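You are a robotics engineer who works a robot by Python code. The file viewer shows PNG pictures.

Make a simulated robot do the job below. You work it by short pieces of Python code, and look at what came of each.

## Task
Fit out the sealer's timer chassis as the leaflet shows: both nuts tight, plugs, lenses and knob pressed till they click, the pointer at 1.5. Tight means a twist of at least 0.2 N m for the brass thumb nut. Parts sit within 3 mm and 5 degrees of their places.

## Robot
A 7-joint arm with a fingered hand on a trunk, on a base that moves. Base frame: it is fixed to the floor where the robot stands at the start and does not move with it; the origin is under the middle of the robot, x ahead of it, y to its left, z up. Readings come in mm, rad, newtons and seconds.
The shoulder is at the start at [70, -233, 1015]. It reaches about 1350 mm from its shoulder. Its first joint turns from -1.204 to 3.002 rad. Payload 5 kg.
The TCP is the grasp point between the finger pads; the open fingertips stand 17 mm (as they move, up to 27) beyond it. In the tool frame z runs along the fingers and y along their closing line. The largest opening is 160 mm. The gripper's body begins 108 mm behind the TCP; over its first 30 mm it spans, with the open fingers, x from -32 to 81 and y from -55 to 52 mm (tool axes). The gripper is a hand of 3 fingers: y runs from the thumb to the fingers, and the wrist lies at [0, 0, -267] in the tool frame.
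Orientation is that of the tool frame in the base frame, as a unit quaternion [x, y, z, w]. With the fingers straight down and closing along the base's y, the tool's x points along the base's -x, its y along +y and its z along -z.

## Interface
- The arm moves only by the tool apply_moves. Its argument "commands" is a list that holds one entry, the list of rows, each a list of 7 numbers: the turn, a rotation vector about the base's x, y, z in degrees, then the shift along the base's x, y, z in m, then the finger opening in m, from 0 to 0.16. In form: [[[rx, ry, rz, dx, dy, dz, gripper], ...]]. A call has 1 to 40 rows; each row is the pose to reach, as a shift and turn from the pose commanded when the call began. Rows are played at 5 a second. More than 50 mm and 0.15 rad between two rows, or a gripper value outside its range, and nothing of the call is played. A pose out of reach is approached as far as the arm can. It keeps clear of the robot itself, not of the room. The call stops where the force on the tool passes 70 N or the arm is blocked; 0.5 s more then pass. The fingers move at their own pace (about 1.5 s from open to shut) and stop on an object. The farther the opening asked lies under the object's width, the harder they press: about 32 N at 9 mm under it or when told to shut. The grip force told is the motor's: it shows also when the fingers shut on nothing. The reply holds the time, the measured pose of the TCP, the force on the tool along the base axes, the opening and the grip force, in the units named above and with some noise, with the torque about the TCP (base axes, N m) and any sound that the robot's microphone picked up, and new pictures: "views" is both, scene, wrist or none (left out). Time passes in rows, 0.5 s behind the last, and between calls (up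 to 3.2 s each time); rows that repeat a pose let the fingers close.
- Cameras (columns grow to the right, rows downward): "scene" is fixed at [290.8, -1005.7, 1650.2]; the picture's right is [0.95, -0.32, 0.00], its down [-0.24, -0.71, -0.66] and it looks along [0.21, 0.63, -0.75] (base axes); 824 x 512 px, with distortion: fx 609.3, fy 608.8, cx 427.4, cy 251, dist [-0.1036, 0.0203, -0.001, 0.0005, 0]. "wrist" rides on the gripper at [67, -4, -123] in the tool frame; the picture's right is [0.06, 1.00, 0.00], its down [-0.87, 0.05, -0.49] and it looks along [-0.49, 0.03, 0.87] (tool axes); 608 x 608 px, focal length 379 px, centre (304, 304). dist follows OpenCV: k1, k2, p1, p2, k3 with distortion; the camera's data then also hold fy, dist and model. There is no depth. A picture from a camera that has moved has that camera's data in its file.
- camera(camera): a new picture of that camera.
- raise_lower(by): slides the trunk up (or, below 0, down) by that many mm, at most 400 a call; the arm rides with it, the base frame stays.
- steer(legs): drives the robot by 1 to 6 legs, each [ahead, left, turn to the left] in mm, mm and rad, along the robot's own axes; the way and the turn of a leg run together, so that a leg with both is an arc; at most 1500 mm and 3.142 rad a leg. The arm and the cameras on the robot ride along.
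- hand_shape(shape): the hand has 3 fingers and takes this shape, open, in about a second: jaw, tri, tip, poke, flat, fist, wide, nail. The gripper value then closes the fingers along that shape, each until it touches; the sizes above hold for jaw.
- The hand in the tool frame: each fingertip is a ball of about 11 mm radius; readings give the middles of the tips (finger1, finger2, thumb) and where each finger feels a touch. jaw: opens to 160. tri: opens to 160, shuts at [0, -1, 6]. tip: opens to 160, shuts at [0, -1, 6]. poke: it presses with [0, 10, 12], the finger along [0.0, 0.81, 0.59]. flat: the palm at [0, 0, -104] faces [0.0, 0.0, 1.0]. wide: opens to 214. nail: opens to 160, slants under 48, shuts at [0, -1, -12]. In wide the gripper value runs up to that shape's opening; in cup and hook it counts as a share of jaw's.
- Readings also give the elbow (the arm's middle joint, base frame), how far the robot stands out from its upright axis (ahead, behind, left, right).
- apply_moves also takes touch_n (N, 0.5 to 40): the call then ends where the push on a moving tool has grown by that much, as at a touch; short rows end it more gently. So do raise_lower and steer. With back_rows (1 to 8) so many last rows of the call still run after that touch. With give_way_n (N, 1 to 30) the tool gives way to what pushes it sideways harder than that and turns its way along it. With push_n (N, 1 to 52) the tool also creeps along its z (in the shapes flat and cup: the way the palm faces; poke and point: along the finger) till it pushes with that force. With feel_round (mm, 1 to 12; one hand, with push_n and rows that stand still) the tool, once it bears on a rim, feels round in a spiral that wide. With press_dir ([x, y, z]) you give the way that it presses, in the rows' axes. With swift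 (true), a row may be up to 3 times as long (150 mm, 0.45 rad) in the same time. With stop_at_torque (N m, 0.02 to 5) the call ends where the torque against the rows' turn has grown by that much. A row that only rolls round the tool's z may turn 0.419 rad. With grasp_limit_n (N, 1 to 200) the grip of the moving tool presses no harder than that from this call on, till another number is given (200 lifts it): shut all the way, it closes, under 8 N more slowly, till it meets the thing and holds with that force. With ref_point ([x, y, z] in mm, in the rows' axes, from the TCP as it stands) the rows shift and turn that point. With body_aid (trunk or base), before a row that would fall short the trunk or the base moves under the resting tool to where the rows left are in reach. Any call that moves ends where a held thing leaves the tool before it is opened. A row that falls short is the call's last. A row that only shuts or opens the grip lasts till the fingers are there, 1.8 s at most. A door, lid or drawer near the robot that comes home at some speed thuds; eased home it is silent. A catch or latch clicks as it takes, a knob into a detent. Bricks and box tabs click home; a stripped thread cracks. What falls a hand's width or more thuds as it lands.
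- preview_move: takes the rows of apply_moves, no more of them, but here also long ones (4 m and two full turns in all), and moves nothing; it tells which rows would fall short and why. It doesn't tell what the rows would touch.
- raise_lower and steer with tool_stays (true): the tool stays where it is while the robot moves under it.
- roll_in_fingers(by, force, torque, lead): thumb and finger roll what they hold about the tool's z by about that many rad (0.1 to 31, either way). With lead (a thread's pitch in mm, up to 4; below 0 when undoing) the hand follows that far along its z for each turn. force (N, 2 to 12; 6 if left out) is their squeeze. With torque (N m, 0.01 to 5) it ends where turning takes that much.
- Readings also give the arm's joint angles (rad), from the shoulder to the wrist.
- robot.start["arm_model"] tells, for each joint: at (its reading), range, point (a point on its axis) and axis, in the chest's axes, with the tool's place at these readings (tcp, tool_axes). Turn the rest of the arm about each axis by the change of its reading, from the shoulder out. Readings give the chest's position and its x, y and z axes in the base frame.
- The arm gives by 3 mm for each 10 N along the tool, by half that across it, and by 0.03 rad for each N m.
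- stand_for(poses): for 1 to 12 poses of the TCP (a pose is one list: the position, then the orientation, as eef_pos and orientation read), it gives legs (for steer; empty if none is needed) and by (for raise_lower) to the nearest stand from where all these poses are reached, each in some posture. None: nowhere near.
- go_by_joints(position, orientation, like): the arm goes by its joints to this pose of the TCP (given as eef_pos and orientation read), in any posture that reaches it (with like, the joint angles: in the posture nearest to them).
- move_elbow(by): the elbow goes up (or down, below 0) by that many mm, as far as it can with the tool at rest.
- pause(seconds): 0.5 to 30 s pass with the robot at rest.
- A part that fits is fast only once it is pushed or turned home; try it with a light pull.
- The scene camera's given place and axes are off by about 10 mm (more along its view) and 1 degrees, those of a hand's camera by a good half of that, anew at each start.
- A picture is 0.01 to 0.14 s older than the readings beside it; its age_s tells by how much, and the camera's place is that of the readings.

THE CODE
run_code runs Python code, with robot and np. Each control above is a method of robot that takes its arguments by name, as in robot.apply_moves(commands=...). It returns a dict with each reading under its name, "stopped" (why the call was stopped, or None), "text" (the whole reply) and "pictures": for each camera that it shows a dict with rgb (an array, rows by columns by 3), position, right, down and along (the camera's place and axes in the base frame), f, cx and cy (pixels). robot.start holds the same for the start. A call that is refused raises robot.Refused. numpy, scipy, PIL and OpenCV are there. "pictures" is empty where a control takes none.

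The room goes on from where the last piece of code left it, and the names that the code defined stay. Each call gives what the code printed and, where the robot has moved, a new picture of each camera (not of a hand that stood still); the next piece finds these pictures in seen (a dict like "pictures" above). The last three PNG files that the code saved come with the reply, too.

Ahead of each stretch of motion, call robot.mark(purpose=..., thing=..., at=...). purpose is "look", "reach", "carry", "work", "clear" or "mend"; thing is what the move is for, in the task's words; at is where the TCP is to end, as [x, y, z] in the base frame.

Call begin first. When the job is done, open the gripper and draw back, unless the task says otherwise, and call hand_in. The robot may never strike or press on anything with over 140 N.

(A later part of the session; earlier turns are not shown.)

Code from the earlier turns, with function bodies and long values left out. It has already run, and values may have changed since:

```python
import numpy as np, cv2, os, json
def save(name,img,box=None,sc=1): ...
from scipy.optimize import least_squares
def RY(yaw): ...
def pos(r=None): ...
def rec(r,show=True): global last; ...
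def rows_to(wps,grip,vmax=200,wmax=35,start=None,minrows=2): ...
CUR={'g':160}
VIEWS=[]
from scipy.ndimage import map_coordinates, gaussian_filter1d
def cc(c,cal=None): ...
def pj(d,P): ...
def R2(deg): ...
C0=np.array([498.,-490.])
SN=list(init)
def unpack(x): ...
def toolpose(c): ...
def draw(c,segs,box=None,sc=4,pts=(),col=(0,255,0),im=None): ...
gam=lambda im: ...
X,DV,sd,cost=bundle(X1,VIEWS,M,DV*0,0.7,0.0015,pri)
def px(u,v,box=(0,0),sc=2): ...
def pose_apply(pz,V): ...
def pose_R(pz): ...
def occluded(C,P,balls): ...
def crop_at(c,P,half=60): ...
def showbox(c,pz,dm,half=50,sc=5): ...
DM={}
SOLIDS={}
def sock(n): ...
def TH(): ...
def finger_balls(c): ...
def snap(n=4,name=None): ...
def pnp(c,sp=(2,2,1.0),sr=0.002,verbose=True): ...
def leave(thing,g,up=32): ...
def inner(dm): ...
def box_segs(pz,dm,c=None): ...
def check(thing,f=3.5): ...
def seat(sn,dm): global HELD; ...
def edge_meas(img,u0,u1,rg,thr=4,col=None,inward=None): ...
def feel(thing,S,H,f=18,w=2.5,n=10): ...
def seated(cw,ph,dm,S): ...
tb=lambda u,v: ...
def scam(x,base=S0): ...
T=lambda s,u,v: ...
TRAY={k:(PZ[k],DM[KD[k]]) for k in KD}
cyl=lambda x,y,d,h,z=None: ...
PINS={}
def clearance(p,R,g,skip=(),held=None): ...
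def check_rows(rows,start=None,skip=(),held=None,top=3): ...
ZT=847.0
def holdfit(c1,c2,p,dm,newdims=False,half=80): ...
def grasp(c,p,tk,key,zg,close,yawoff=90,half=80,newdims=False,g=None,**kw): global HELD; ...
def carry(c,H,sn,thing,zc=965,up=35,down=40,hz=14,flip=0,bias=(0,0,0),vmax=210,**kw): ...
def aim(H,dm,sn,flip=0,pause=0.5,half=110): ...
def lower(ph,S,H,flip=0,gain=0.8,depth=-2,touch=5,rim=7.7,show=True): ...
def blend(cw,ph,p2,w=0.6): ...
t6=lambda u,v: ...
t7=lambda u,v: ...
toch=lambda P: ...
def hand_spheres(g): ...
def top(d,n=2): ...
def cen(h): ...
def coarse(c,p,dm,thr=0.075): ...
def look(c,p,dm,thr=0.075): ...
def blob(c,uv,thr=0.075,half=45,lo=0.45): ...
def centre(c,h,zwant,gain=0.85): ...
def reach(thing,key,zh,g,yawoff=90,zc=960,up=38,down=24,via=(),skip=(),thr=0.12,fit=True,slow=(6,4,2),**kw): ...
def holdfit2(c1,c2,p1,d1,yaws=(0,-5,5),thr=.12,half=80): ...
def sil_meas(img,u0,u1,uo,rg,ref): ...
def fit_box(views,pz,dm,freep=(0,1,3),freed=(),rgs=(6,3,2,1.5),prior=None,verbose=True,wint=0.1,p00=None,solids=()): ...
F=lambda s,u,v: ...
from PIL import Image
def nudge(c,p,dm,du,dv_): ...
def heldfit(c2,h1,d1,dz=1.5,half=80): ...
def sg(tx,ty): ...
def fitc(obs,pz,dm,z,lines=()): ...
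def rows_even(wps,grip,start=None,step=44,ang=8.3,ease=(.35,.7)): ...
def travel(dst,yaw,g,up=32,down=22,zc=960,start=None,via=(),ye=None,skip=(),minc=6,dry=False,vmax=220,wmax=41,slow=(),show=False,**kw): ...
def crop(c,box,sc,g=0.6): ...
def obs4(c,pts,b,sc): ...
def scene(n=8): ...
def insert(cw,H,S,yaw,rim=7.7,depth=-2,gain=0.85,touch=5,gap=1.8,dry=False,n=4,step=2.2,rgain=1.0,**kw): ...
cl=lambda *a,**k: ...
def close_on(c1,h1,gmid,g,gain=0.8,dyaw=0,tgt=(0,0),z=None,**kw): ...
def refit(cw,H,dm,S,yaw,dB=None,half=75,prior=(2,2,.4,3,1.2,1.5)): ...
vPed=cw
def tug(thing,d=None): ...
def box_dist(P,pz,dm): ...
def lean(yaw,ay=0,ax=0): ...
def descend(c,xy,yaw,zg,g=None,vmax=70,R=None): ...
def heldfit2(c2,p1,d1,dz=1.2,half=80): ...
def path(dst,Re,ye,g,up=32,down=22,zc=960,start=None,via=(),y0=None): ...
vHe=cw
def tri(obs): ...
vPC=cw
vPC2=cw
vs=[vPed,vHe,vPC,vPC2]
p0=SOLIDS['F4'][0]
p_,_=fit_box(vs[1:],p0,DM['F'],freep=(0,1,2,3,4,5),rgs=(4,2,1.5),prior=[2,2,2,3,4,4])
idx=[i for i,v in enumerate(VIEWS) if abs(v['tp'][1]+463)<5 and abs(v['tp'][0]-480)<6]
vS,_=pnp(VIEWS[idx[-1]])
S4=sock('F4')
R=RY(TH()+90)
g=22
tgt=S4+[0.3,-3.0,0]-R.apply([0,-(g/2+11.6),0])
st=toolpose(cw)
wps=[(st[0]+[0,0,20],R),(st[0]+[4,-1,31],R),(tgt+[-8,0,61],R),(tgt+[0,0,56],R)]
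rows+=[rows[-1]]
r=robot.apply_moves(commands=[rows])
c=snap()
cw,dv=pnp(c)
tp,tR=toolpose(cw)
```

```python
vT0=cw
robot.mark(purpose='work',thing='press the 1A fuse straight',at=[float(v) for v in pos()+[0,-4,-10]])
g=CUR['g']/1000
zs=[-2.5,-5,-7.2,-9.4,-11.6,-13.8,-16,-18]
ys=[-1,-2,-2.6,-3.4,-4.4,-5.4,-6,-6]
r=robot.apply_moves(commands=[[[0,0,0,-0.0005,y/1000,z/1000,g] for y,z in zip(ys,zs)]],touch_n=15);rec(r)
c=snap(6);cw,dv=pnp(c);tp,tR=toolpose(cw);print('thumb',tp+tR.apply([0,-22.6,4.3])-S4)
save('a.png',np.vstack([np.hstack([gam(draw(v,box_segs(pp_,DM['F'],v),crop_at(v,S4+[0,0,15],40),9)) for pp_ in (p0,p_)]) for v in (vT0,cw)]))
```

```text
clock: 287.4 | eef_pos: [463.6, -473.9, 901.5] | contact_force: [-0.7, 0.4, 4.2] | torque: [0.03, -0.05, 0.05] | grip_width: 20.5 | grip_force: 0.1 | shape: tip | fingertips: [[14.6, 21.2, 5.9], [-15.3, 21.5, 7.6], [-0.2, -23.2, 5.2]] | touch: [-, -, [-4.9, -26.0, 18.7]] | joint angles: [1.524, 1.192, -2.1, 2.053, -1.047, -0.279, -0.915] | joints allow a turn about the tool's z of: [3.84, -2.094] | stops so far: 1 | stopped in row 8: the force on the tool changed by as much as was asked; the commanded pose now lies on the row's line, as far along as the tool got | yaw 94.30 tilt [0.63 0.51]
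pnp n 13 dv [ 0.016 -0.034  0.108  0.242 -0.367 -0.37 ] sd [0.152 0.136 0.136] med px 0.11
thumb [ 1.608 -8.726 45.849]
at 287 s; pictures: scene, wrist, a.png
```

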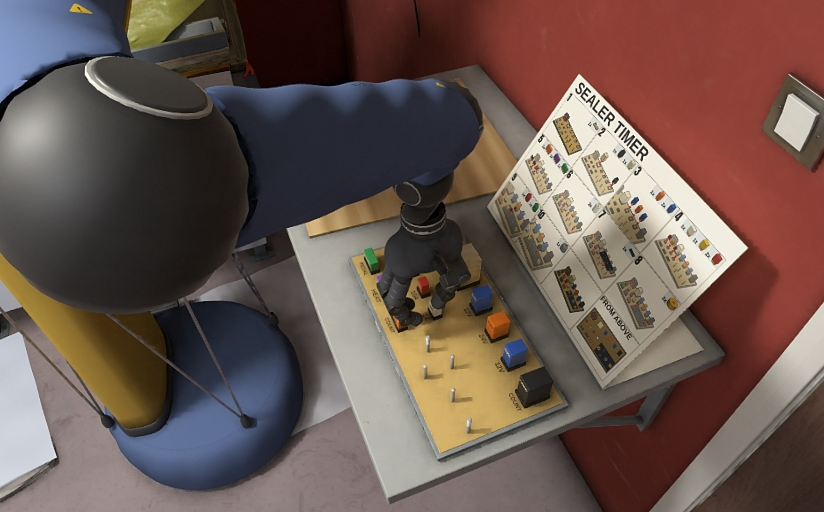

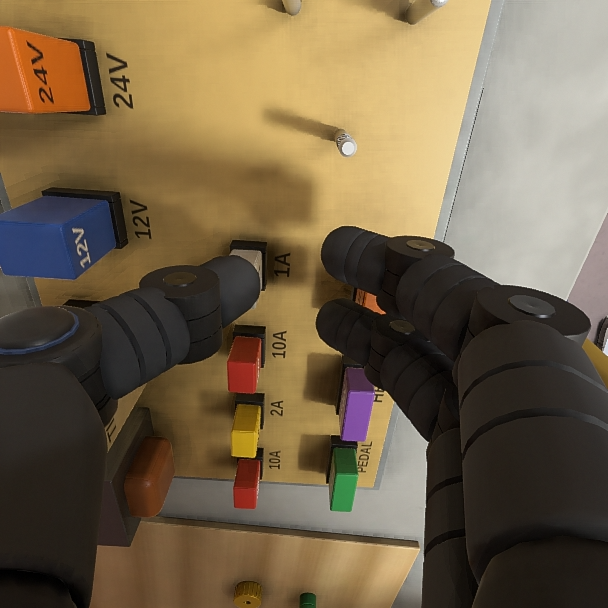

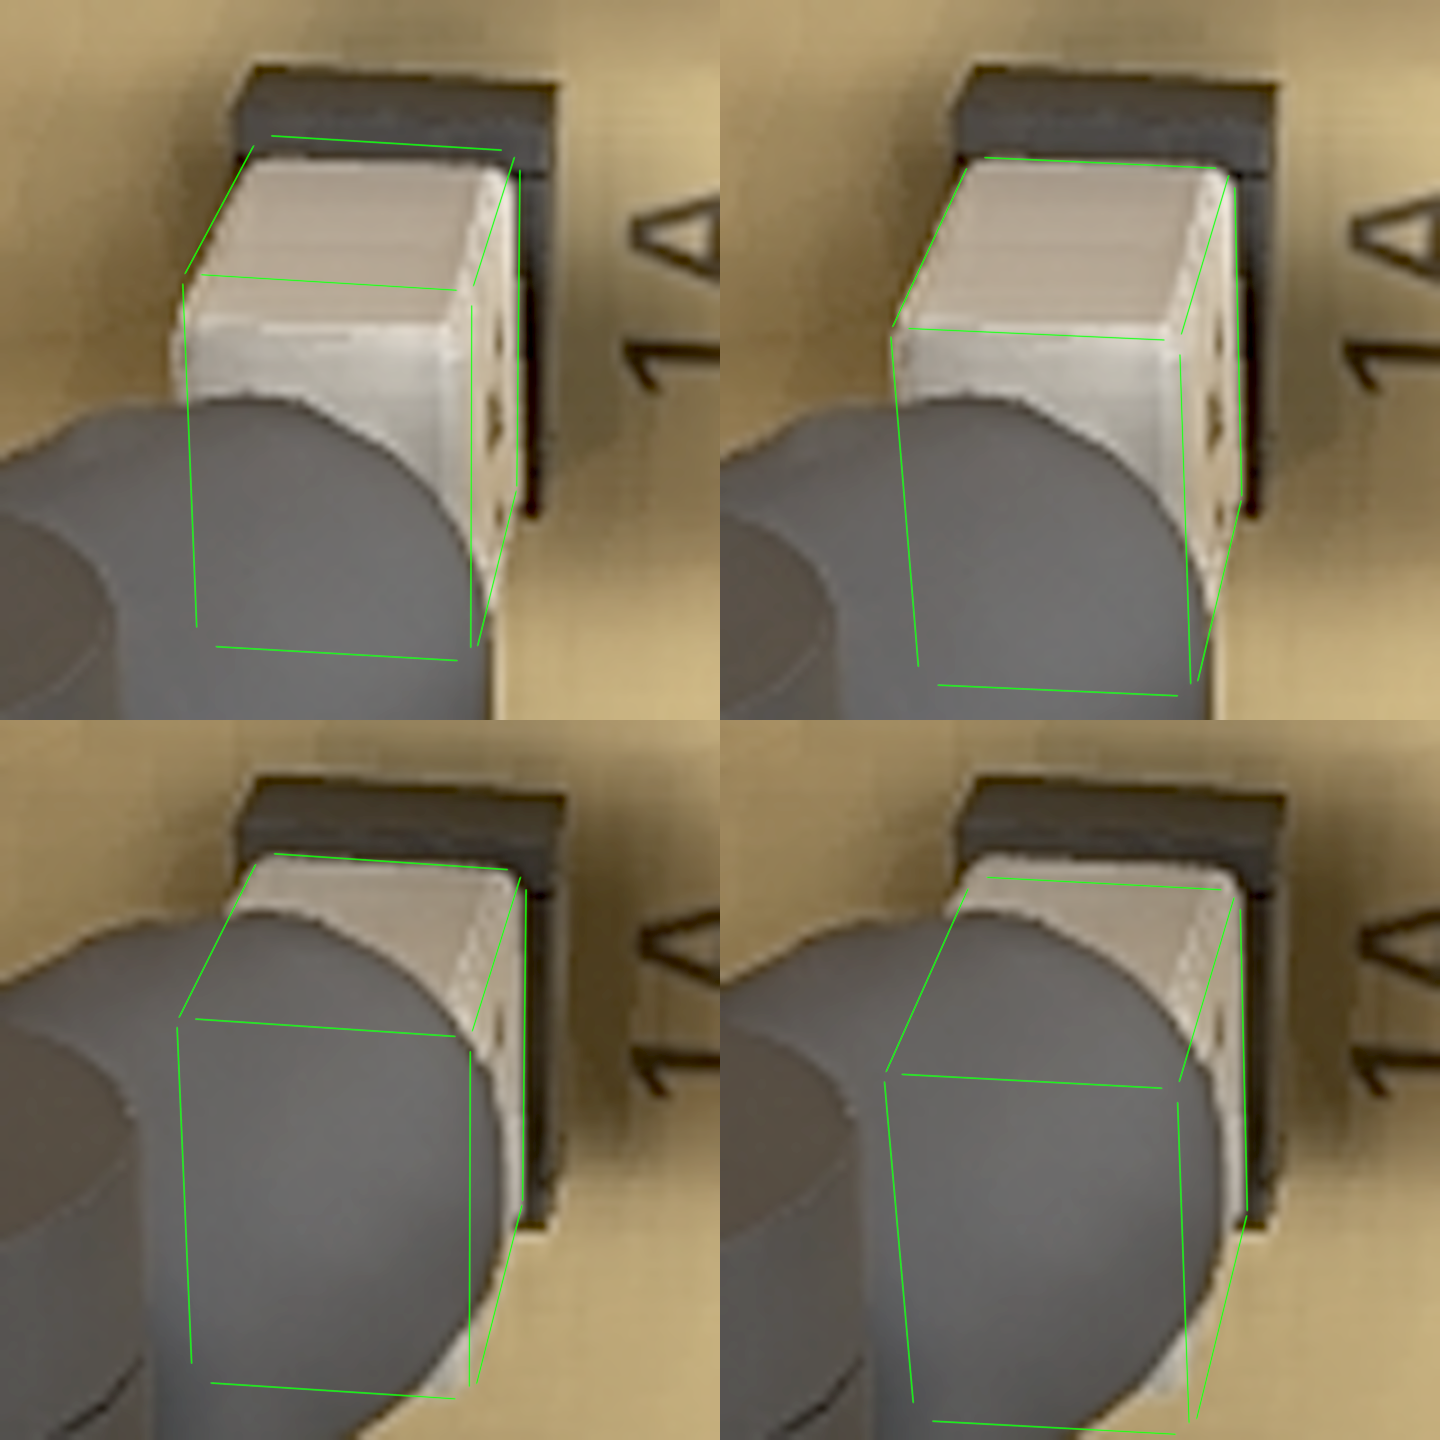

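```python
print({k:(v[0].round(1).tolist(),v[1].round(1).tolist()) for k,v in PINS.items()})
Z0=unpack(X)['z0']
def visible(v,P):
    d=cc(v);Q=(P-d['position'])@d['Rn'].T;u=pj(d,P)[0]
    if not(Q[2]>0 and 6<u[0]<602 and 6<u[1]<602): return None
    tp,tR=toolpose(v);g=(v['tips'][0][1]+v['tips'][1][1])/2-v['tips'][2][1]-22;Sx=hand_spheres(g)[:-7]
    if occluded(d['position'],P,[(tp+tR.apply(s[:3]),s[3]+1) for s in Sx]): return None
    return u.round(0).tolist(),round(np.linalg.norm(Q))
for i,v in enumerate(VIEWS):
    o={k:visible(v,np.r_[p[:2],Z0+30]) for k,(p,_) in PINS.items()};o={k:a for k,a in o.items() if a}
    if o: print(i,cc(v)['position'].round(0),o)
```

```text
{'s1': ([451.0, -530.0, 852.7, 0.0, 0.0, 0.0], [5.5, 5.5, 0.0, 36.0]), 's2': ([461.0, -675.0, 852.7, 0.0, 0.0, 0.0], [5.5, 5.5, 0.0, 36.0]), 'lg': ([475.0, -571.0, 852.7, 0.0, 0.0, 0.0], [5.5, 5.5, 0.0, 36.0]), 'lr': ([432.0, -574.0, 852.7, 0.0, 0.0, 0.0], [5.5, 5.5, 0.0, 36.0]), 'kn': ([458.0, -623.0, 852.7, 0.0, 0.0, 0.0], [5.5, 5.5, 0.0, 36.0])}
1 [ 456. -757. 1273.] {'s1': ([560.0, 88.0], 452), 's2': ([396.0, 101.0], 399), 'lg': ([507.0, 118.0], 433), 'lr': ([516.0, 63.0], 432), 'kn': ([454.0, 97.0], 413)}
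2 [ 410. -598. 1184.] {'s1': ([392.0, 163.0], 311), 's2': ([200.0, 165.0], 315), 'lg': ([335.0, 193.0], 309), 'lr': ([337.0, 132.0], 303), 'kn': ([269.0, 166.0], 306)}
8 [ 575. -713. 1040.] {'s2': ([551.0, 238.0], 197)}
9 [ 577. -718. 1024.] {'s2': ([578.0, 254.0], 188)}
10 [ 574. -714. 1025.] {'s2': ([574.0, 245.0], 186)}
11 [ 574. -715. 1024.] {'s2': ([573.0, 248.0], 185)}
12 [ 575. -717. 1015.] {'s2': ([587.0, 258.0], 179)}
13 [ 574. -717. 1015.] {'s2': ([586.0, 258.0], 180)}
23 [ 569. -545. 1026.] {'s1': ([594.0, 190.0], 186), 'lg': ([592.0, 51.0], 173)}
29 [ 566. -593. 1030.] {'lg': ([530.0, 195.0], 175)}
30 [ 567. -598. 1021.] {'lg': ([540.0, 213.0], 168)}
31 [ 567. -598. 1013.] {'lg': ([551.0, 214.0], 161)}
35 [ 574. -654. 1026.] {'kn': ([583.0, 218.0], 187)}
36 [ 573. -653. 1017.] {'kn': ([596.0, 224.0], 179)}
61 [ 437. -301. 1012.] {'s1': ([156.0, 503.0], 263), 'lg': ([183.0, 541.0], 302), 'lr': ([111.0, 539.0], 302), 'kn': ([142.0, 576.0], 348)}
62 [ 441. -311. 1010.] {'s1': ([123.0, 530.0], 254), 'lg': ([147.0, 577.0], 292)}
63 [ 440. -310. 1004.] {'s1': ([119.0, 543.0], 252), 'lg': ([144.0, 589.0], 290)}
64 [ 441. -312. 1004.] {'s1': ([118.0, 539.0], 249), 'lg': ([144.0, 587.0], 288)}
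68 [ 490. -403. 1021.] {'s1': ([260.0, 415.0], 192), 's2': ([329.0, 572.0], 307), 'lg': ([323.0, 462.0], 218), 'lr': ([246.0, 481.0], 228), 'kn': ([310.0, 526.0], 262)}
69 [ 492. -395. 1006.] {'s1': ([262.0, 430.0], 187), 's2': ([336.0, 572.0], 307), 'lg': ([328.0, 473.0], 216), 'lr': ([250.0, 492.0], 225), 'kn': ([316.0, 532.0], 261)}
70 [ 491. -395. 1001.] {'s1': ([263.0, 438.0], 184), 's2': ([338.0, 581.0], 305), 'lg': ([330.0, 482.0], 213), 'lr': ([250.0, 502.0], 222), 'kn': ([318.0, 541.0], 259)}
86 [ 429. -528. 1014.] {'s1': ([224.0, 68.0], 133)}
87 [ 429. -526. 1008.] {'s1': ([218.0, 60.0], 127)}
88 [ 430. -525. 1003.] {'s1': ([216.0, 54.0], 122)}
89 [ 429. -527. 1002.] {'s1': ([215.0, 63.0], 122)}
90 [ 465. -532. 1034.] {'s1': ([344.0, 104.0], 152)}
91 [ 464. -540. 1026.] {'s1': ([344.0, 130.0], 144)}
at 287 s; pictures: none, as the robot has not moved
```

```python
PV={}
for i in (2,61,68,70,29,35,10,23,90,91,86,88):
    try: PV[i],_=pnp(VIEWS[i])
    except Exception as e: print(i,e)
save('a.png',crop(PV[68],(220,350,360,600),5,0.8))
def pc(i,k,half=32,sc=7): return crop(PV[i],crop_at(PV[i],np.r_[PINS[k][0][:2],Z0+20],half),sc,0.8)
save('b.png',np.vstack([np.hstack([pc(29,'lg',45,5),pc(35,'kn',45,5),pc(10,'s2',45,5)]),np.hstack([pc(23,'s1',45,5),pc(91,'s1',45,5),pc(88,'s1',45,5)])]))
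save('c.png',crop(PV[2],(170,110,420,220),6,0.8))
```

```text
pnp n 69 dv [-0.043  0.018  0.105 -0.271 -0.333 -0.142] sd [0.322 0.314 0.188] med px 0.09
pnp n 20 dv [ 0.127  0.065 -0.024 -0.215 -0.243 -0.315] sd [0.103 0.076 0.16 ] med px 0.07
pnp n 16 dv [ 0.067 -0.001  0.163  0.483 -1.402 -0.513] sd [0.156 0.09  0.205] med px 0.07
pnp n 13 dv [ 0.083 -0.047  0.051 -0.846  0.056 -1.465] sd [0.109 0.059 0.133] med px 0.06
pnp n 22 dv [-0.059 -0.039 -0.054 -0.631 -0.613 -1.121] sd [0.122 0.079 0.224] med px 0.1
pnp n 27 dv [-0.083 -0.028  0.069  0.222 -0.389 -0.854] sd [0.144 0.102 0.224] med px 0.07
pnp n 49 dv [-0.091 -0.02   0.046 -0.131 -0.736 -1.161] sd [0.15  0.089 0.244] med px 0.06
pnp n 16 dv [ 0.04  -0.005  0.087  0.319 -0.08  -1.11 ] sd [0.116 0.083 0.245] med px 0.11
pnp n 11 dv [ 0.    -0.027 -0.013 -0.024 -0.022  0.234] sd [0.167 0.142 0.167] med px 0.05
pnp n 13 dv [ 0.016 -0.034  0.108  0.242 -0.367 -0.37 ] sd [0.152 0.136 0.136] med px 0.11
pnp n 9 dv [ 0.042 -0.013 -0.044 -1.492  0.083  0.886] sd [0.122 0.165 0.271] med px 0.08
pnp n 8 dv [ 0.012 -0.01   0.031  0.256 -1.446 -0.881] sd [0.119 0.185 0.354] med px 0.1
at 287 s; pictures: a.png, b.png, c.png
```

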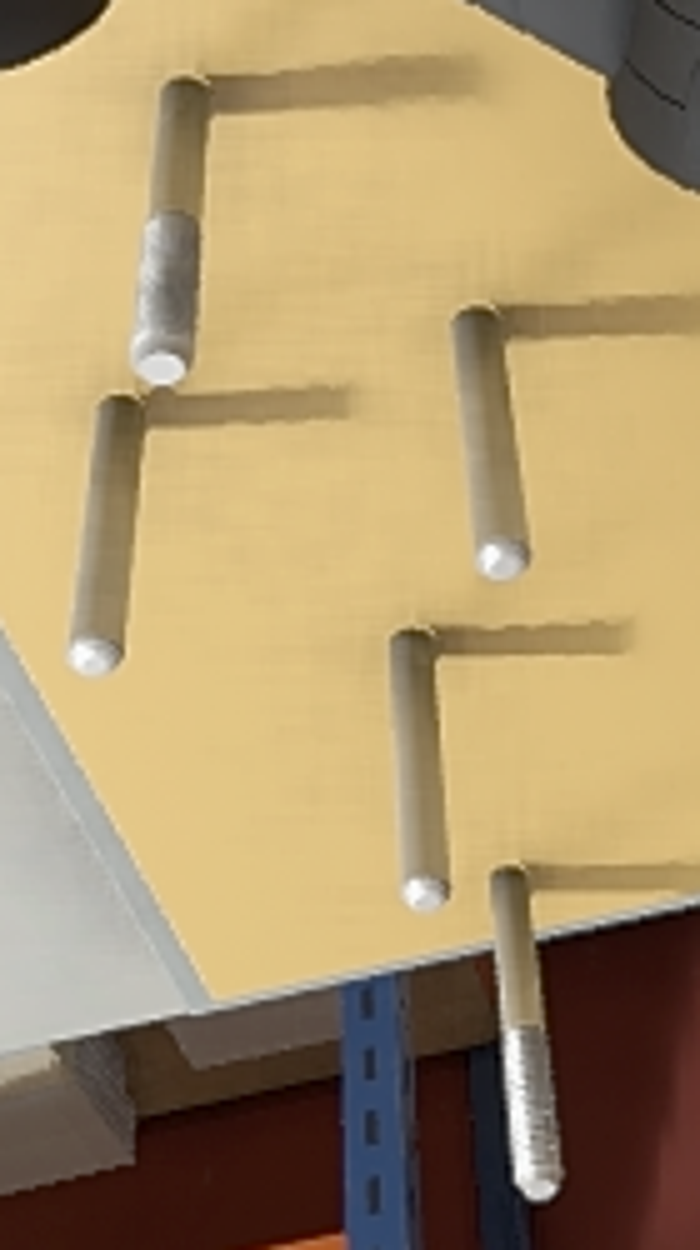

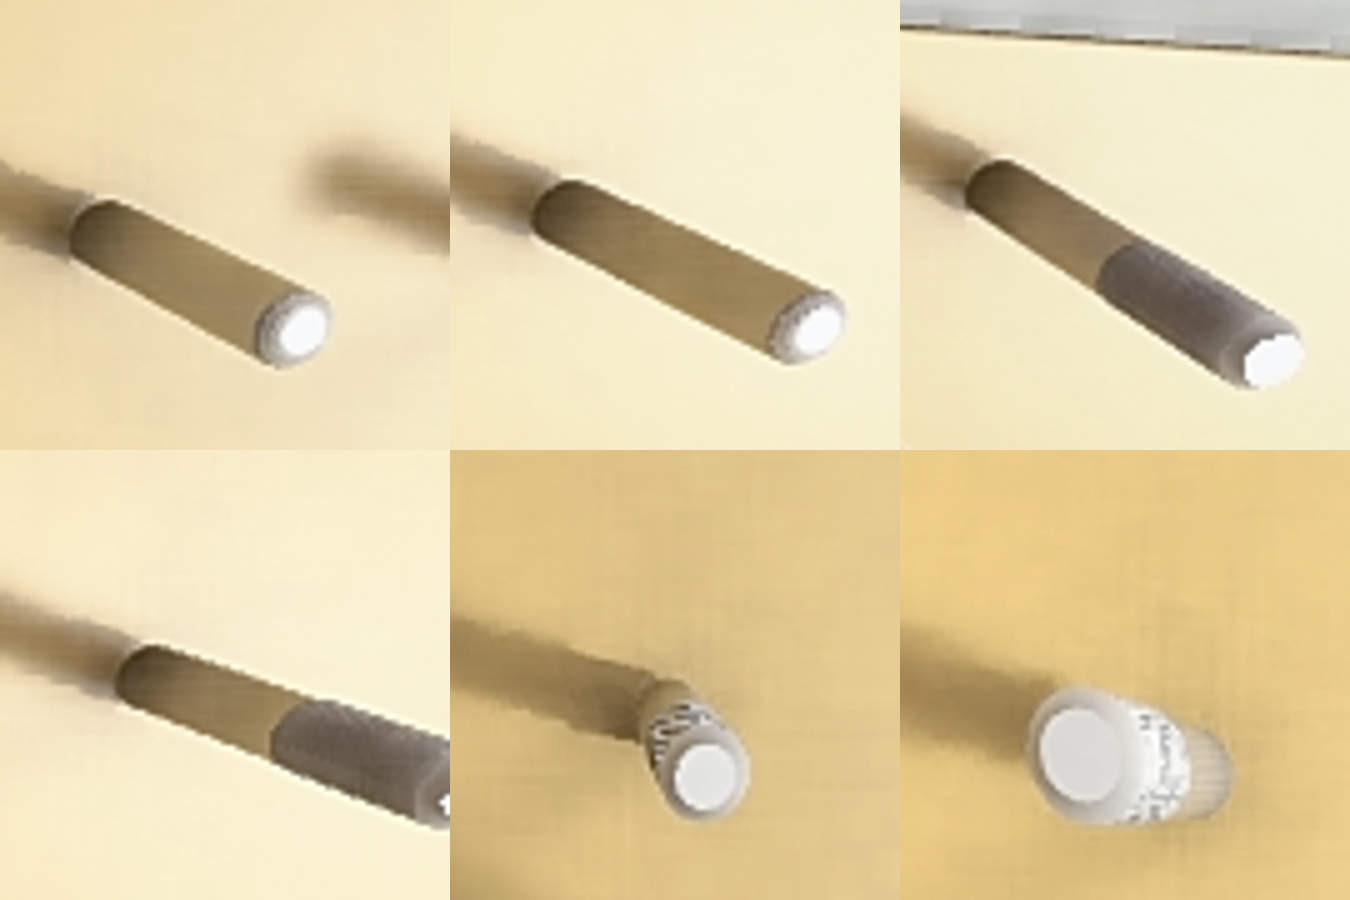

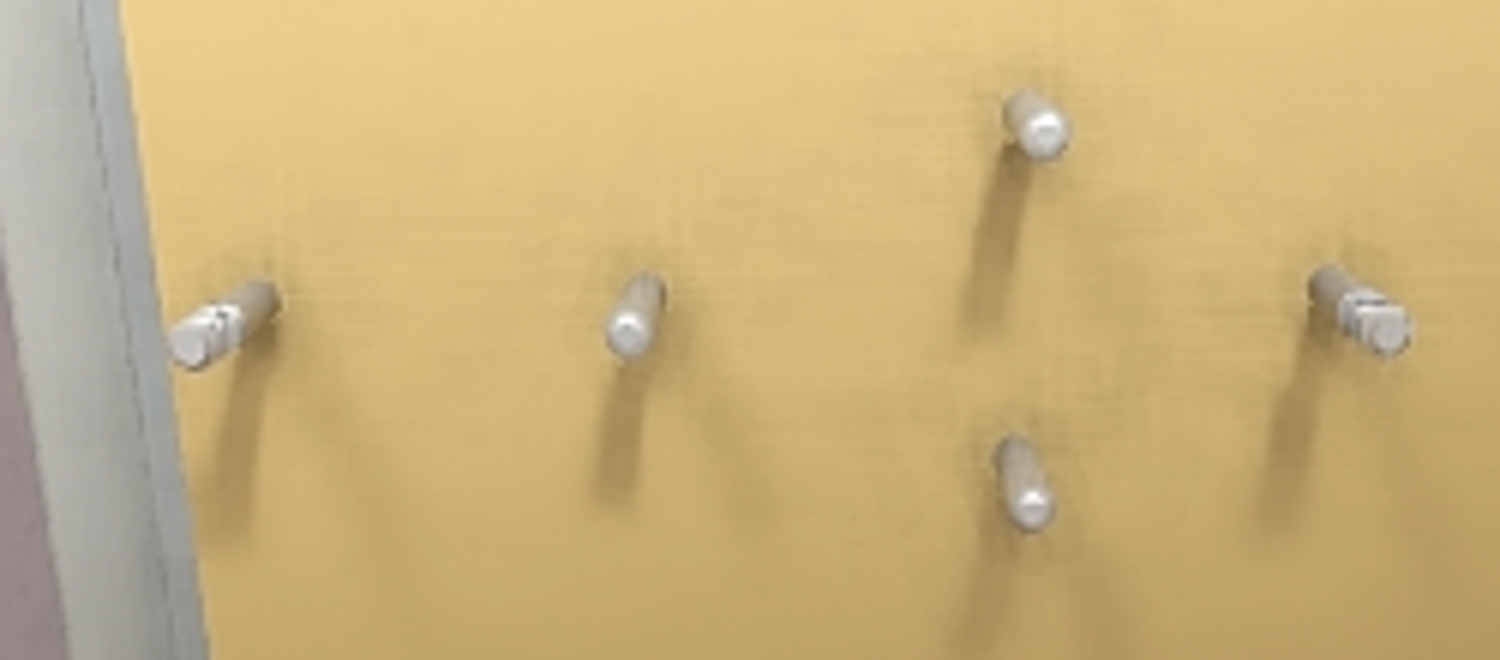

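```python
def bxp(i,k,half=45): return crop_at(PV[i],np.r_[PINS[k][0][:2],Z0+20],half)
OB={k:[] for k in PINS}
for k,u in dict(s1=(163,368),lr=(94,658),lg=(501,561),kn=(425,894),s2=(540,1187)).items(): OB[k].append((PV[68],px(*u,(220,350),5)))
for k,u in dict(s2=(191,349),kn=(627,334),lr=(1046,133),lg=(1033,509),s1=(1389,334)).items(): OB[k].append((PV[2],px(*u,(170,110),6)))
for i,k,u in ((29,'lg',(303,328)),(35,'kn',(368,326)),(10,'s2',(374,360)),(91,'s1',(255,327)),(88,'s1',(184,304))): OB[k].append((PV[i],px(*u,bxp(i,k),5)))
def tri(obs,P0=(460,-600,885.)):
    s=least_squares(lambda P:np.concatenate([pj(cc(c),P)[0]-u for c,u in obs]),P0);return s.x,np.abs(s.fun).max()
TOP={}
for k in OB:
    P,e=tri(OB[k]);TOP[k]=P;print(k,P.round(2),'h',round(P[2]-Z0,1),round(e,2),'chassis frame',(R2(unpack(X)['th']).T@(P[:2]-C0)).round(2))
print({n:unpack(X)['cen'][i].round(1).tolist() for i,n in enumerate(SN)})
```

```text
s1 [ 449.92 -526.05  892.41] h 39.7 0.51 chassis frame [-50.54 -32.51]
s2 [ 460.55 -671.94  892.85] h 40.1 0.38 chassis frame [ -50.41 -178.79]
lg [ 474.65 -566.66  886.38] h 33.7 0.3 chassis frame [-28.79 -74.79]
lr [ 430.83 -569.67  886.38] h 33.7 0.01 chassis frame [-72.72 -74.64]
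kn [ 456.31 -619.44  886.4 ] h 33.7 0.5 chassis frame [ -50.87 -126.12]
{'TIMER': [61.9, 76.9], 'V1': [61.9, 9.7], 'V24': [61.8, -46.4], 'V2': [61.8, -102.6], 'COUNT': [61.7, -163.7], 'F1': [-12.4, 172.1], 'F2': [-12.3, 124.0], 'F3': [-12.4, 75.9], 'F4': [-12.4, 27.7], 'PEDAL': [-72.6, 164.1], 'HEAT': [-72.5, 99.9], 'PC': [-72.5, 35.8]}
at 287 s; pictures: none, as the robot has not moved
```

```python
th=unpack(X)['th']
for k,(a,b_,h) in dict(s1=(-50.6,-32.5,40),s2=(-50.55,-178.8,40),lg=(-28.75,-74.7,33.7),lr=(-72.7,-74.7,33.7),kn=(-50.75,-126.1,33.7)).items():
    xy=R2(th)@[a,b_]+C0;PINS[k]=cyl(xy[0],xy[1],6,h,Z0)
def pin(k): return PINS[k][0][:3].copy()
for k in('nut1','nut2','lg','lr','knob','sp1','sp2'):
    L=[]
    for i,v in enumerate(VIEWS):
        a=visible(v,np.r_[TRAY[k][0][:2],ZT+8])
        if a and 25<min(a[0]) and max(a[0])<583:
            P=cc(v)['position']-TRAY[k][0][:3];L.append((a[1],i,round(np.degrees(np.arctan2(np.hypot(*P[:2]),P[2])))))
    print(k,sorted(L)[:14])
```

```text
nut1 [(142, 40, 5), (142, 41, 5), (142, 42, 5), (146, 39, 7), (148, 84, 16), (178, 38, 4), (182, 83, 13), (207, 21, 42), (207, 22, 42), (225, 5, 22), (244, 20, 34), (308, 76, 61), (313, 75, 60), (314, 74, 58)]
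nut2 [(230, 83, 39), (280, 6, 55), (313, 21, 60), (313, 22, 60), (319, 15, 57), (319, 16, 57), (338, 20, 53), (348, 14, 51), (395, 4, 46), (396, 74, 65), (440, 57, 64)]
lg [(151, 40, 19), (151, 41, 19), (151, 42, 19), (154, 39, 19), (167, 33, 23), (167, 34, 23), (186, 38, 16), (199, 83, 26), (207, 32, 18), (211, 6, 40), (211, 7, 40), (242, 21, 50), (242, 22, 50), (274, 20, 42)]
lr [(353, 15, 61), (353, 16, 61), (365, 21, 65), (365, 22, 65), (381, 14, 54), (387, 20, 58), (445, 4, 52)]
knob [(204, 47, 45), (204, 48, 45), (229, 46, 38)]
sp1 [(142, 47, 6), (142, 48, 6), (178, 79, 31), (179, 46, 5), (181, 78, 31), (198, 58, 42), (198, 59, 42), (198, 60, 42), (209, 77, 26), (230, 57, 34), (277, 28, 55), (278, 27, 55), (308, 26, 49), (456, 32, 64)]
sp2 [(179, 79, 32), (182, 78, 31), (183, 47, 38), (211, 77, 27), (456, 32, 64), (669, 3, 64)]
at 287 s; pictures: none, as the robot has not moved
```

```python
def tc(i,k,size=34,out=450):
    v=VIEWS[i];P=np.r_[TRAY[k][0][:2],ZT+9];d=np.linalg.norm(cc(v)['position']-P);half=int(size/2*379/d*1.25);b=crop_at(v,P,half)
    return np.array(Image.fromarray(np.clip(255*(v['rgb']/255.)**0.7,0,255).astype(np.uint8)).crop(b).resize((out,out),Image.BICUBIC))
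save('a.png',np.vstack([np.hstack([tc(i,'nut1',40) for i in(40,84,21,76)]),np.hstack([tc(i,'lg') for i in(40,6,21,76)])]))
save('b.png',np.vstack([np.hstack([tc(47,'knob',44),tc(46,'knob',44),tc(83,'nut2',40),tc(6,'nut2',40)]),np.hstack([tc(i,'sp1') for i in(47,79,58,28)])]))
```

```text
at 287 s; pictures: a.png, b.png
```

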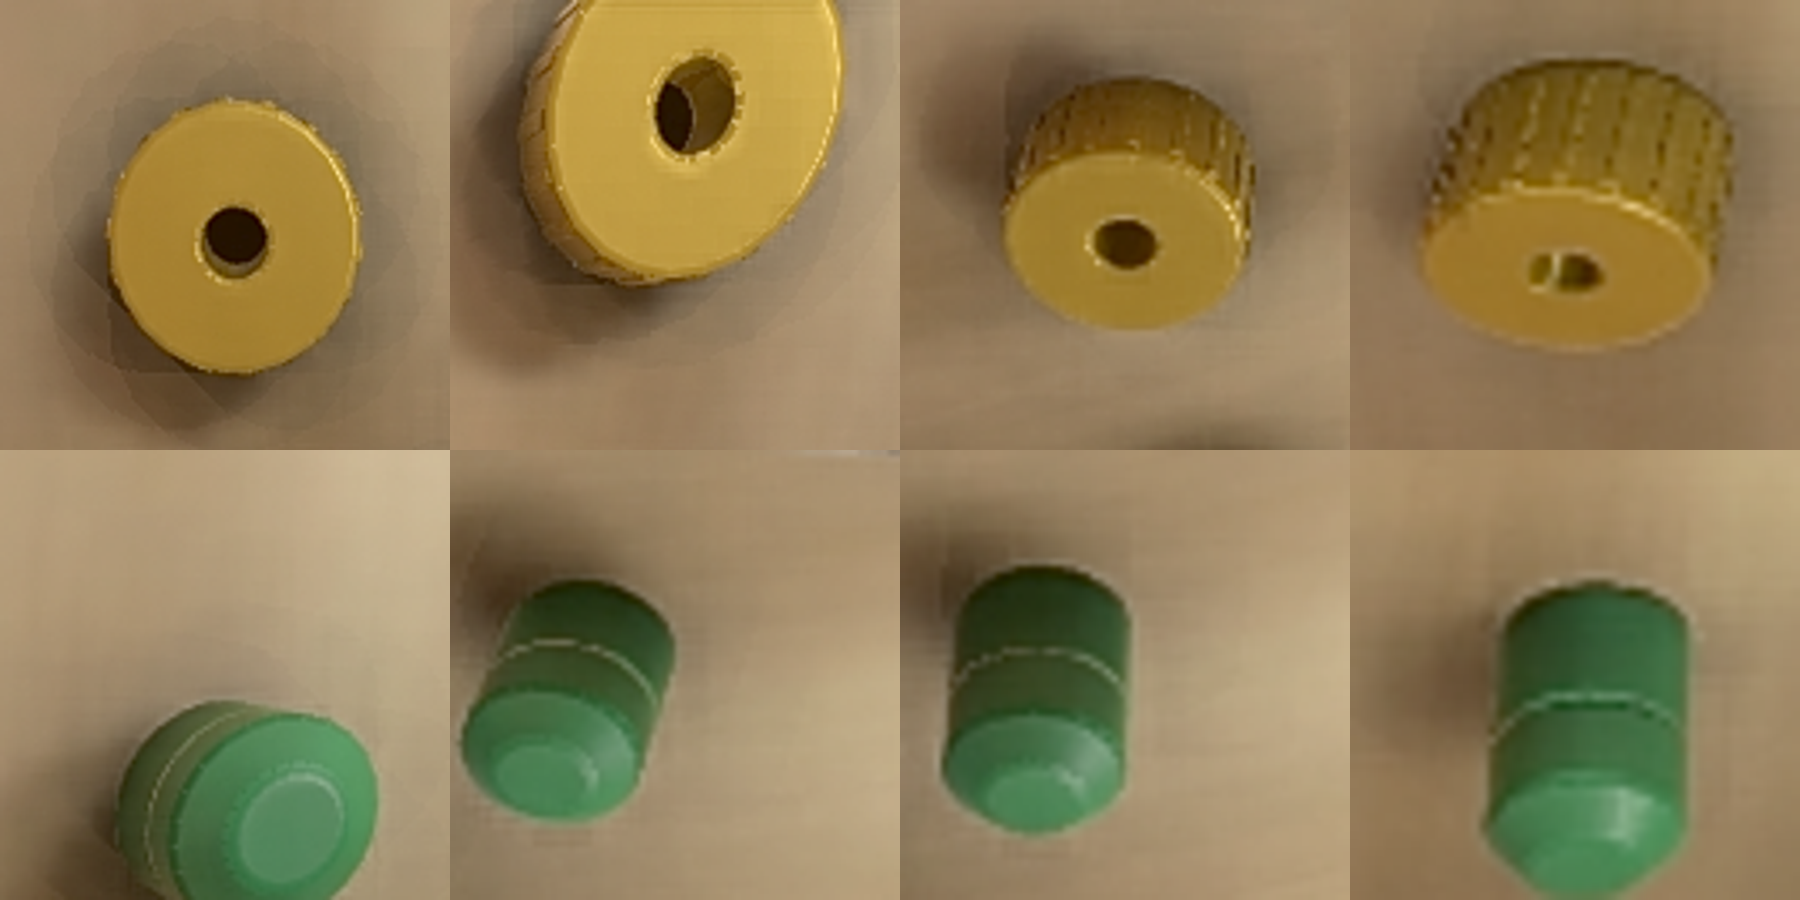

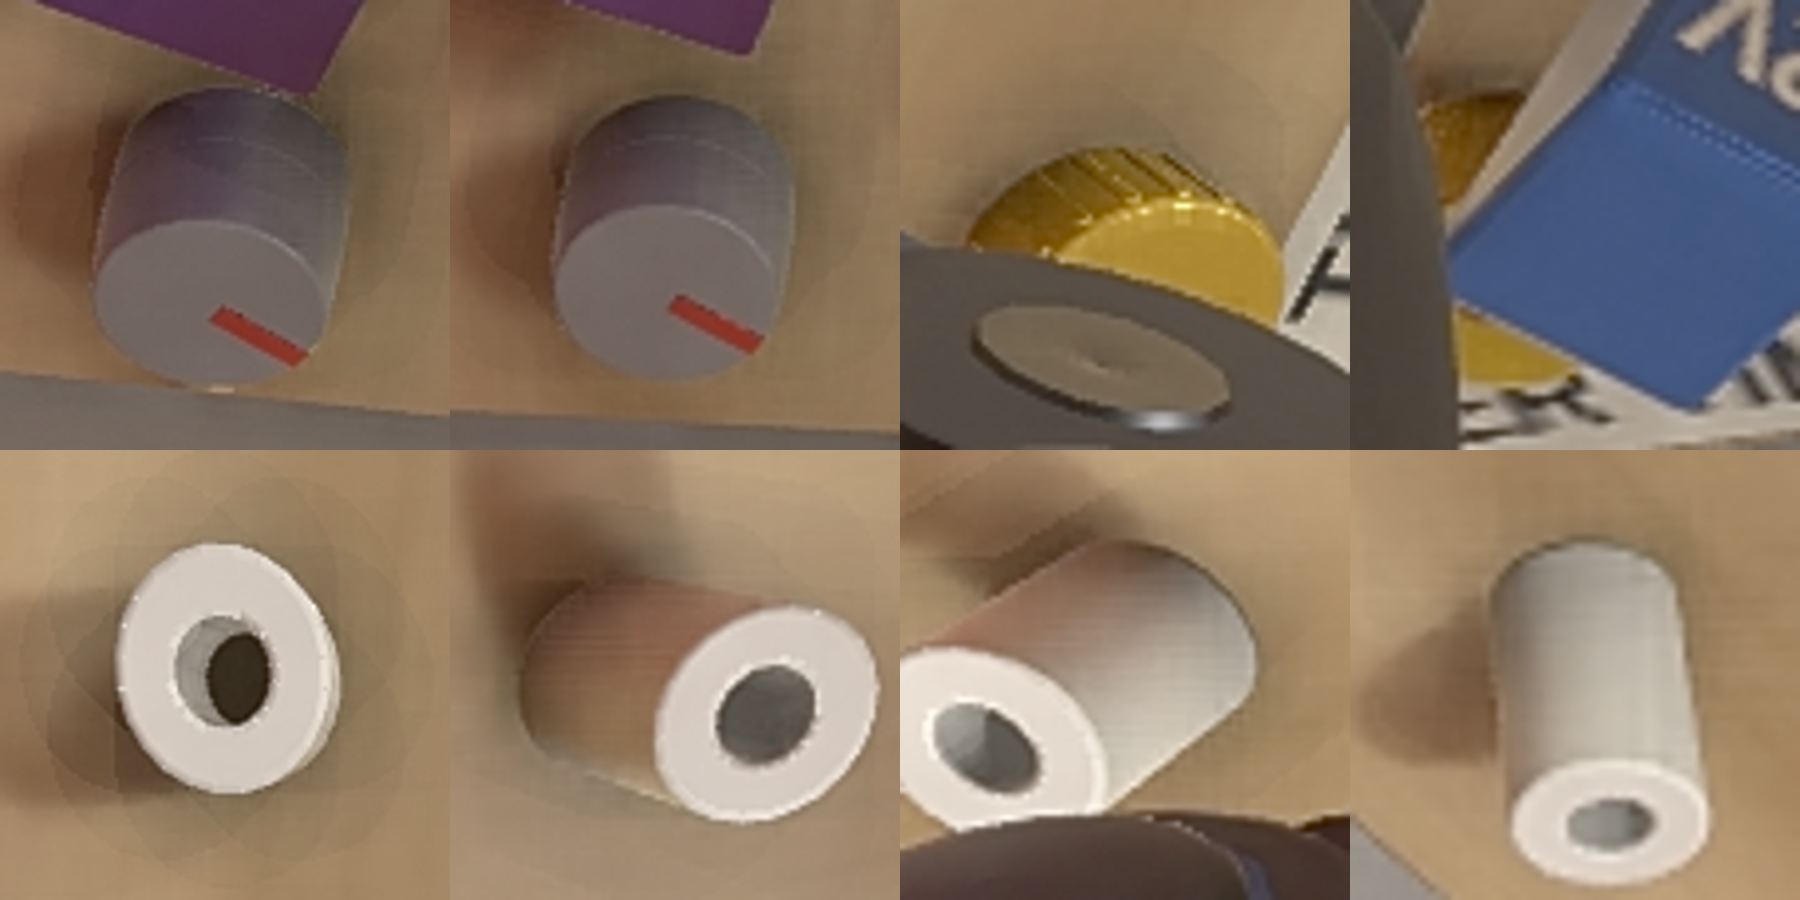

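```python
from scipy.ndimage import map_coordinates
from scipy.spatial import ConvexHull
def edge1(img,u,n,rg,tw=1.2):
    s=np.arange(-rg-3,rg+3.01,.25);t=np.array([-n[1],n[0]]);pts=u+s[:,None,None]*n+np.array([-tw,0,tw])[None,:,None]*t
    if pts.min()<1 or pts[...,0].max()>img.shape[1]-2 or pts[...,1].max()>img.shape[0]-2: return None
    pr=np.stack([map_coordinates(img[...,k],[pts[...,1],pts[...,0]],order=1).mean(1) for k in range(3)],1)
    g=np.linalg.norm(gaussian_filter1d(pr,3,axis=0,order=1)*4,axis=1);w=np.sqrt(g)*np.exp(-.5*(s/(rg*1.1))**2)
    loc=[i for i in range(1,len(s)-1) if abs(s[i])<=rg and g[i]>=g[i-1] and g[i]>=g[i+1] and g[i]>3]
    if not loc: return None
    i=max(loc,key=lambda i:w[i]);d=(g[i-1]-g[i+1])/(2*(g[i-1]-2*g[i]+g[i+1])-1e-9)
    return u+(s[i]+d*.25)*n,g[i]
def rev_pts(circ,ci,ang): C=np.array(circ);return np.c_[C[ci,0]*np.cos(ang),C[ci,0]*np.sin(ang),C[ci,1]]
def rev_samples(c,pz,circ,nh,rings,step=5):
    d=cc(c);A=np.linspace(0,2*np.pi,120,endpoint=False);ci=np.repeat(np.arange(nh),120);an=np.tile(A,nh)
    U=pj(d,pose_apply(pz,rev_pts(circ,ci,an)));loops=[(ci[v],an[v],U[v],0) for v in [ConvexHull(U).vertices]]
    for k,part in rings:
        ck=np.full(120,k);Uk=pj(d,pose_apply(pz,rev_pts(circ,ck,A)));v=ConvexHull(Uk).vertices;loops.append((ck[v],A[v],Uk[v],part))
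    out=[];camL=pose_R(pz).inv().apply(d['position']-pz[:3])
    for ci_,an_,U_,part in loops:
        L=np.r_[0,np.cumsum(np.linalg.norm(np.roll(U_,-1,0)-U_,axis=1))];m=len(U_)
        for l in np.linspace(0,L[-1],max(10,int(L[-1]/step)),endpoint=False):
            i=min(np.searchsorted(L,l,'right')-1,m-1);j=(i+1)%m;s=(l-L[i])/(L[i+1]-L[i]+1e-9);t=U_[j]-U_[i];t/=np.linalg.norm(t)+1e-9
            if part=='near' and np.cos(an_[i])*camL[0]+np.sin(an_[i])*camL[1]<0.35*np.hypot(*camL[:2]): continue
            out.append((ci_[i],an_[i],ci_[j],an_[j],s,t[1],-t[0]))
    return np.array(out)
def rev_world(pz,circ,Sm): 
    return pose_apply(pz,rev_pts(circ,Sm[:,0].astype(int),Sm[:,1])*(1-Sm[:,4:5])+rev_pts(circ,Sm[:,2].astype(int),Sm[:,3])*Sm[:,4:5])
def fit_rev(views,pz,shape,dm,freep=(0,1),freed=(),rgs=(5,3,2,1.3),prior=None,verbose=True,own=False,cull=1.0,mask=None,p00=None):
    "shape(dm)->(circles,n in hull,rings); own: each view has its own x,y shift"
    pz=np.array(pz,float);dm=np.array(dm,float);freep=list(freep);freed=list(freed);p00=pz.copy() if p00 is None else p00;d00=dm.copy();off=np.zeros((len(views),6))
    imgs=[(255*(c['rgb']/255.)**0.7).astype(np.float32) for c in views];ds=[cc(c) for c in views]
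    for rg in rgs:
        MS=[];circ,nh,rings=shape(dm)
        for vi,c in enumerate(views):
            Sm=rev_samples(c,pz+off[vi],circ,nh,rings);P=rev_world(pz+off[vi],circ,Sm);U=pj(ds[vi],P);balls=[(q_,r_+cull) for q_,r_ in finger_balls(c)] if cull is not None else [];keep=[]
            for s_,P_,u in zip(Sm,P,U):
                if balls and occluded(ds[vi]['position'],P_-(P_-ds[vi]['position'])*0.01,balls): continue
                if mask is not None and not mask(u): continue
                m=edge1(imgs[vi],u,s_[5:7],rg)
                if m: keep.append(np.r_[s_,m[0],min(1,m[1]/12)])
            MS.append(np.array(keep).reshape(-1,10))
        def un(x):
            p=pz.copy();q=dm.copy();p[freep]=x[:len(freep)];q[freed]=x[len(freep):len(freep)+len(freed)];o=np.zeros((len(views),6))
            if own: o[:,:2]=x[len(freep)+len(freed):].reshape(-1,2)
            return p,q,o
        def res(x):
            p,q,o=un(x);cr=shape(q)[0];e=np.concatenate([((pj(d,rev_world(p+o_,cr,M))-M[:,7:9])*M[:,5:7]).sum(1)*M[:,9] for d,M,o_ in zip(ds,MS,o) if len(M)])
            f=max(0.35,rg/3);e=np.sign(e)*f*np.sqrt(np.log1p((e/f)**2))
            return np.r_[e,(p-p00)*(0.3/np.array(prior) if prior is not None else 0.003),(q-d00)*0.02,o[:,:2].ravel()*0.1]
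        s=least_squares(res,np.r_[pz[freep],dm[freed],off[:,:2].ravel() if own else []]);pz,dm,off=un(s.x)
    n=sum(len(M) for M in MS);sd=np.sqrt(np.diag(np.linalg.pinv(s.jac.T@s.jac)))*0.3
    if verbose: print('pose',pz.round(2),'dims',dm.round(2) if freed else '','n',n,'med',np.median(np.abs(s.fun[:n])).round(2),'sd',sd[:len(freep)+len(freed)].round(2),off[:,:2].round(1).tolist() if own else '')
    fit_rev.MS=MS;fit_rev.off=off
    return pz,dm
def show_rev(c,pz,shape,dm,half=50,sc=6,M=None,extra=()):
    circ,nh,rings=shape(dm);P=rev_world(pz,circ,rev_samples(c,pz,circ,nh,rings,step=2.5));bx=crop_at(c,pz[:3]+[0,0,circ[nh-1][1]/2],half)
    im=gam(draw(c,list(extra),bx,sc));im=np.ascontiguousarray(im)
    for u in (pj(cc(c),P)-bx[:2]+.5)*sc-.5: cv2.circle(im,tuple((u*16).astype(int).tolist()),22,(255,0,255),-1,cv2.LINE_AA,4)
    if M is not None:
        for u in (M[:,7:9]-bx[:2]+.5)*sc-.5: cv2.circle(im,tuple((u*16).astype(int).tolist()),26,(0,255,255),-1,cv2.LINE_AA,4)
    return im
tube=lambda d:([(d[0]/2,0),(d[0]/2,d[1]),(d[2]/2,d[1])],2,[(1,'near'),(2,0)])
lens=lambda d:([(d[0]/2,0),(d[0]/2,d[1]),(d[3]/2,d[2])],3,[(1,'near')])
knobS=lambda d:([(d[0]/2,0),(d[0]/2,d[3]),(d[2]/2,d[1])],3,[(2,'near')])
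RD={}
def meas(k,ids,shape,dm,freed,p0=None):
    vs=[VIEWS[i] for i in ids];p=np.r_[TRAY[k][0][:2] if p0 is None else p0,ZT,0,0,0]
    p,d=fit_rev(vs,p,shape,dm,freed=freed,own=True,rgs=(7,5,3,2,1.3));RD[k]=(p,d)
    return np.hstack([cv2.resize(show_rev(v,p+o,shape,d,int(26*379/np.linalg.norm(cc(v)['position']-p[:3])),8),(420,420),interpolation=cv2.INTER_AREA) for v,o in zip(vs,fit_rev.off)])
a=meas('sp1',(47,79,28,57),tube,[15,20,6.6],(0,1,2));b=meas('nut1',(40,83,21,76),tube,[24,12,6],(0,1,2));c_=meas('lg',(83,6,21,76),lens,[15,17,21,7],(0,1,2,3),p0=(410,-134));d_=meas('knob',(47,46,48,46),knobS,[26,20,24,7],(0,1,2))
save('a.png',np.vstack([a,b,c_,d_]))
```

```text
pose [738.45  -5.2  847.     0.     0.     0.  ] dims [15.95 19.81  7.12] n 209 med 0.16 sd [1.5  1.5  0.03 0.09 0.04] [[-0.4, -1.1], [-0.6, -0.8], [0.9, 1.5], [0.0, 0.4]]
pose [ 464.15 -130.81  847.      0.      0.      0.  ] dims [24.88 11.75  6.66] n 238 med 0.23 sd [1.5  1.5  0.03 0.08 0.04] [[-0.6, 1.1], [-0.5, -1.0], [0.7, -0.2], [0.4, 0.1]]
pose [ 407.63 -130.99  847.      0.      0.      0.  ] dims [15.35 15.35 17.07 11.85] n 46 med 0.14 sd [1.5  1.5  0.14 0.15 0.28 0.62] [[3.2, -4.1], [0.2, -0.1], [-3.5, -2.9], [0.1, 7.1]]
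pose [735.1  143.85 847.     0.     0.     0.  ] dims [28.6  19.01 25.79  7.  ] n 188 med 0.18 sd [1.5  1.5  0.08 0.07 0.05] [[-0.1, -0.2], [0.0, 0.2], [0.0, -0.2], [0.0, 0.2]]
at 287 s; pictures: a.png
```

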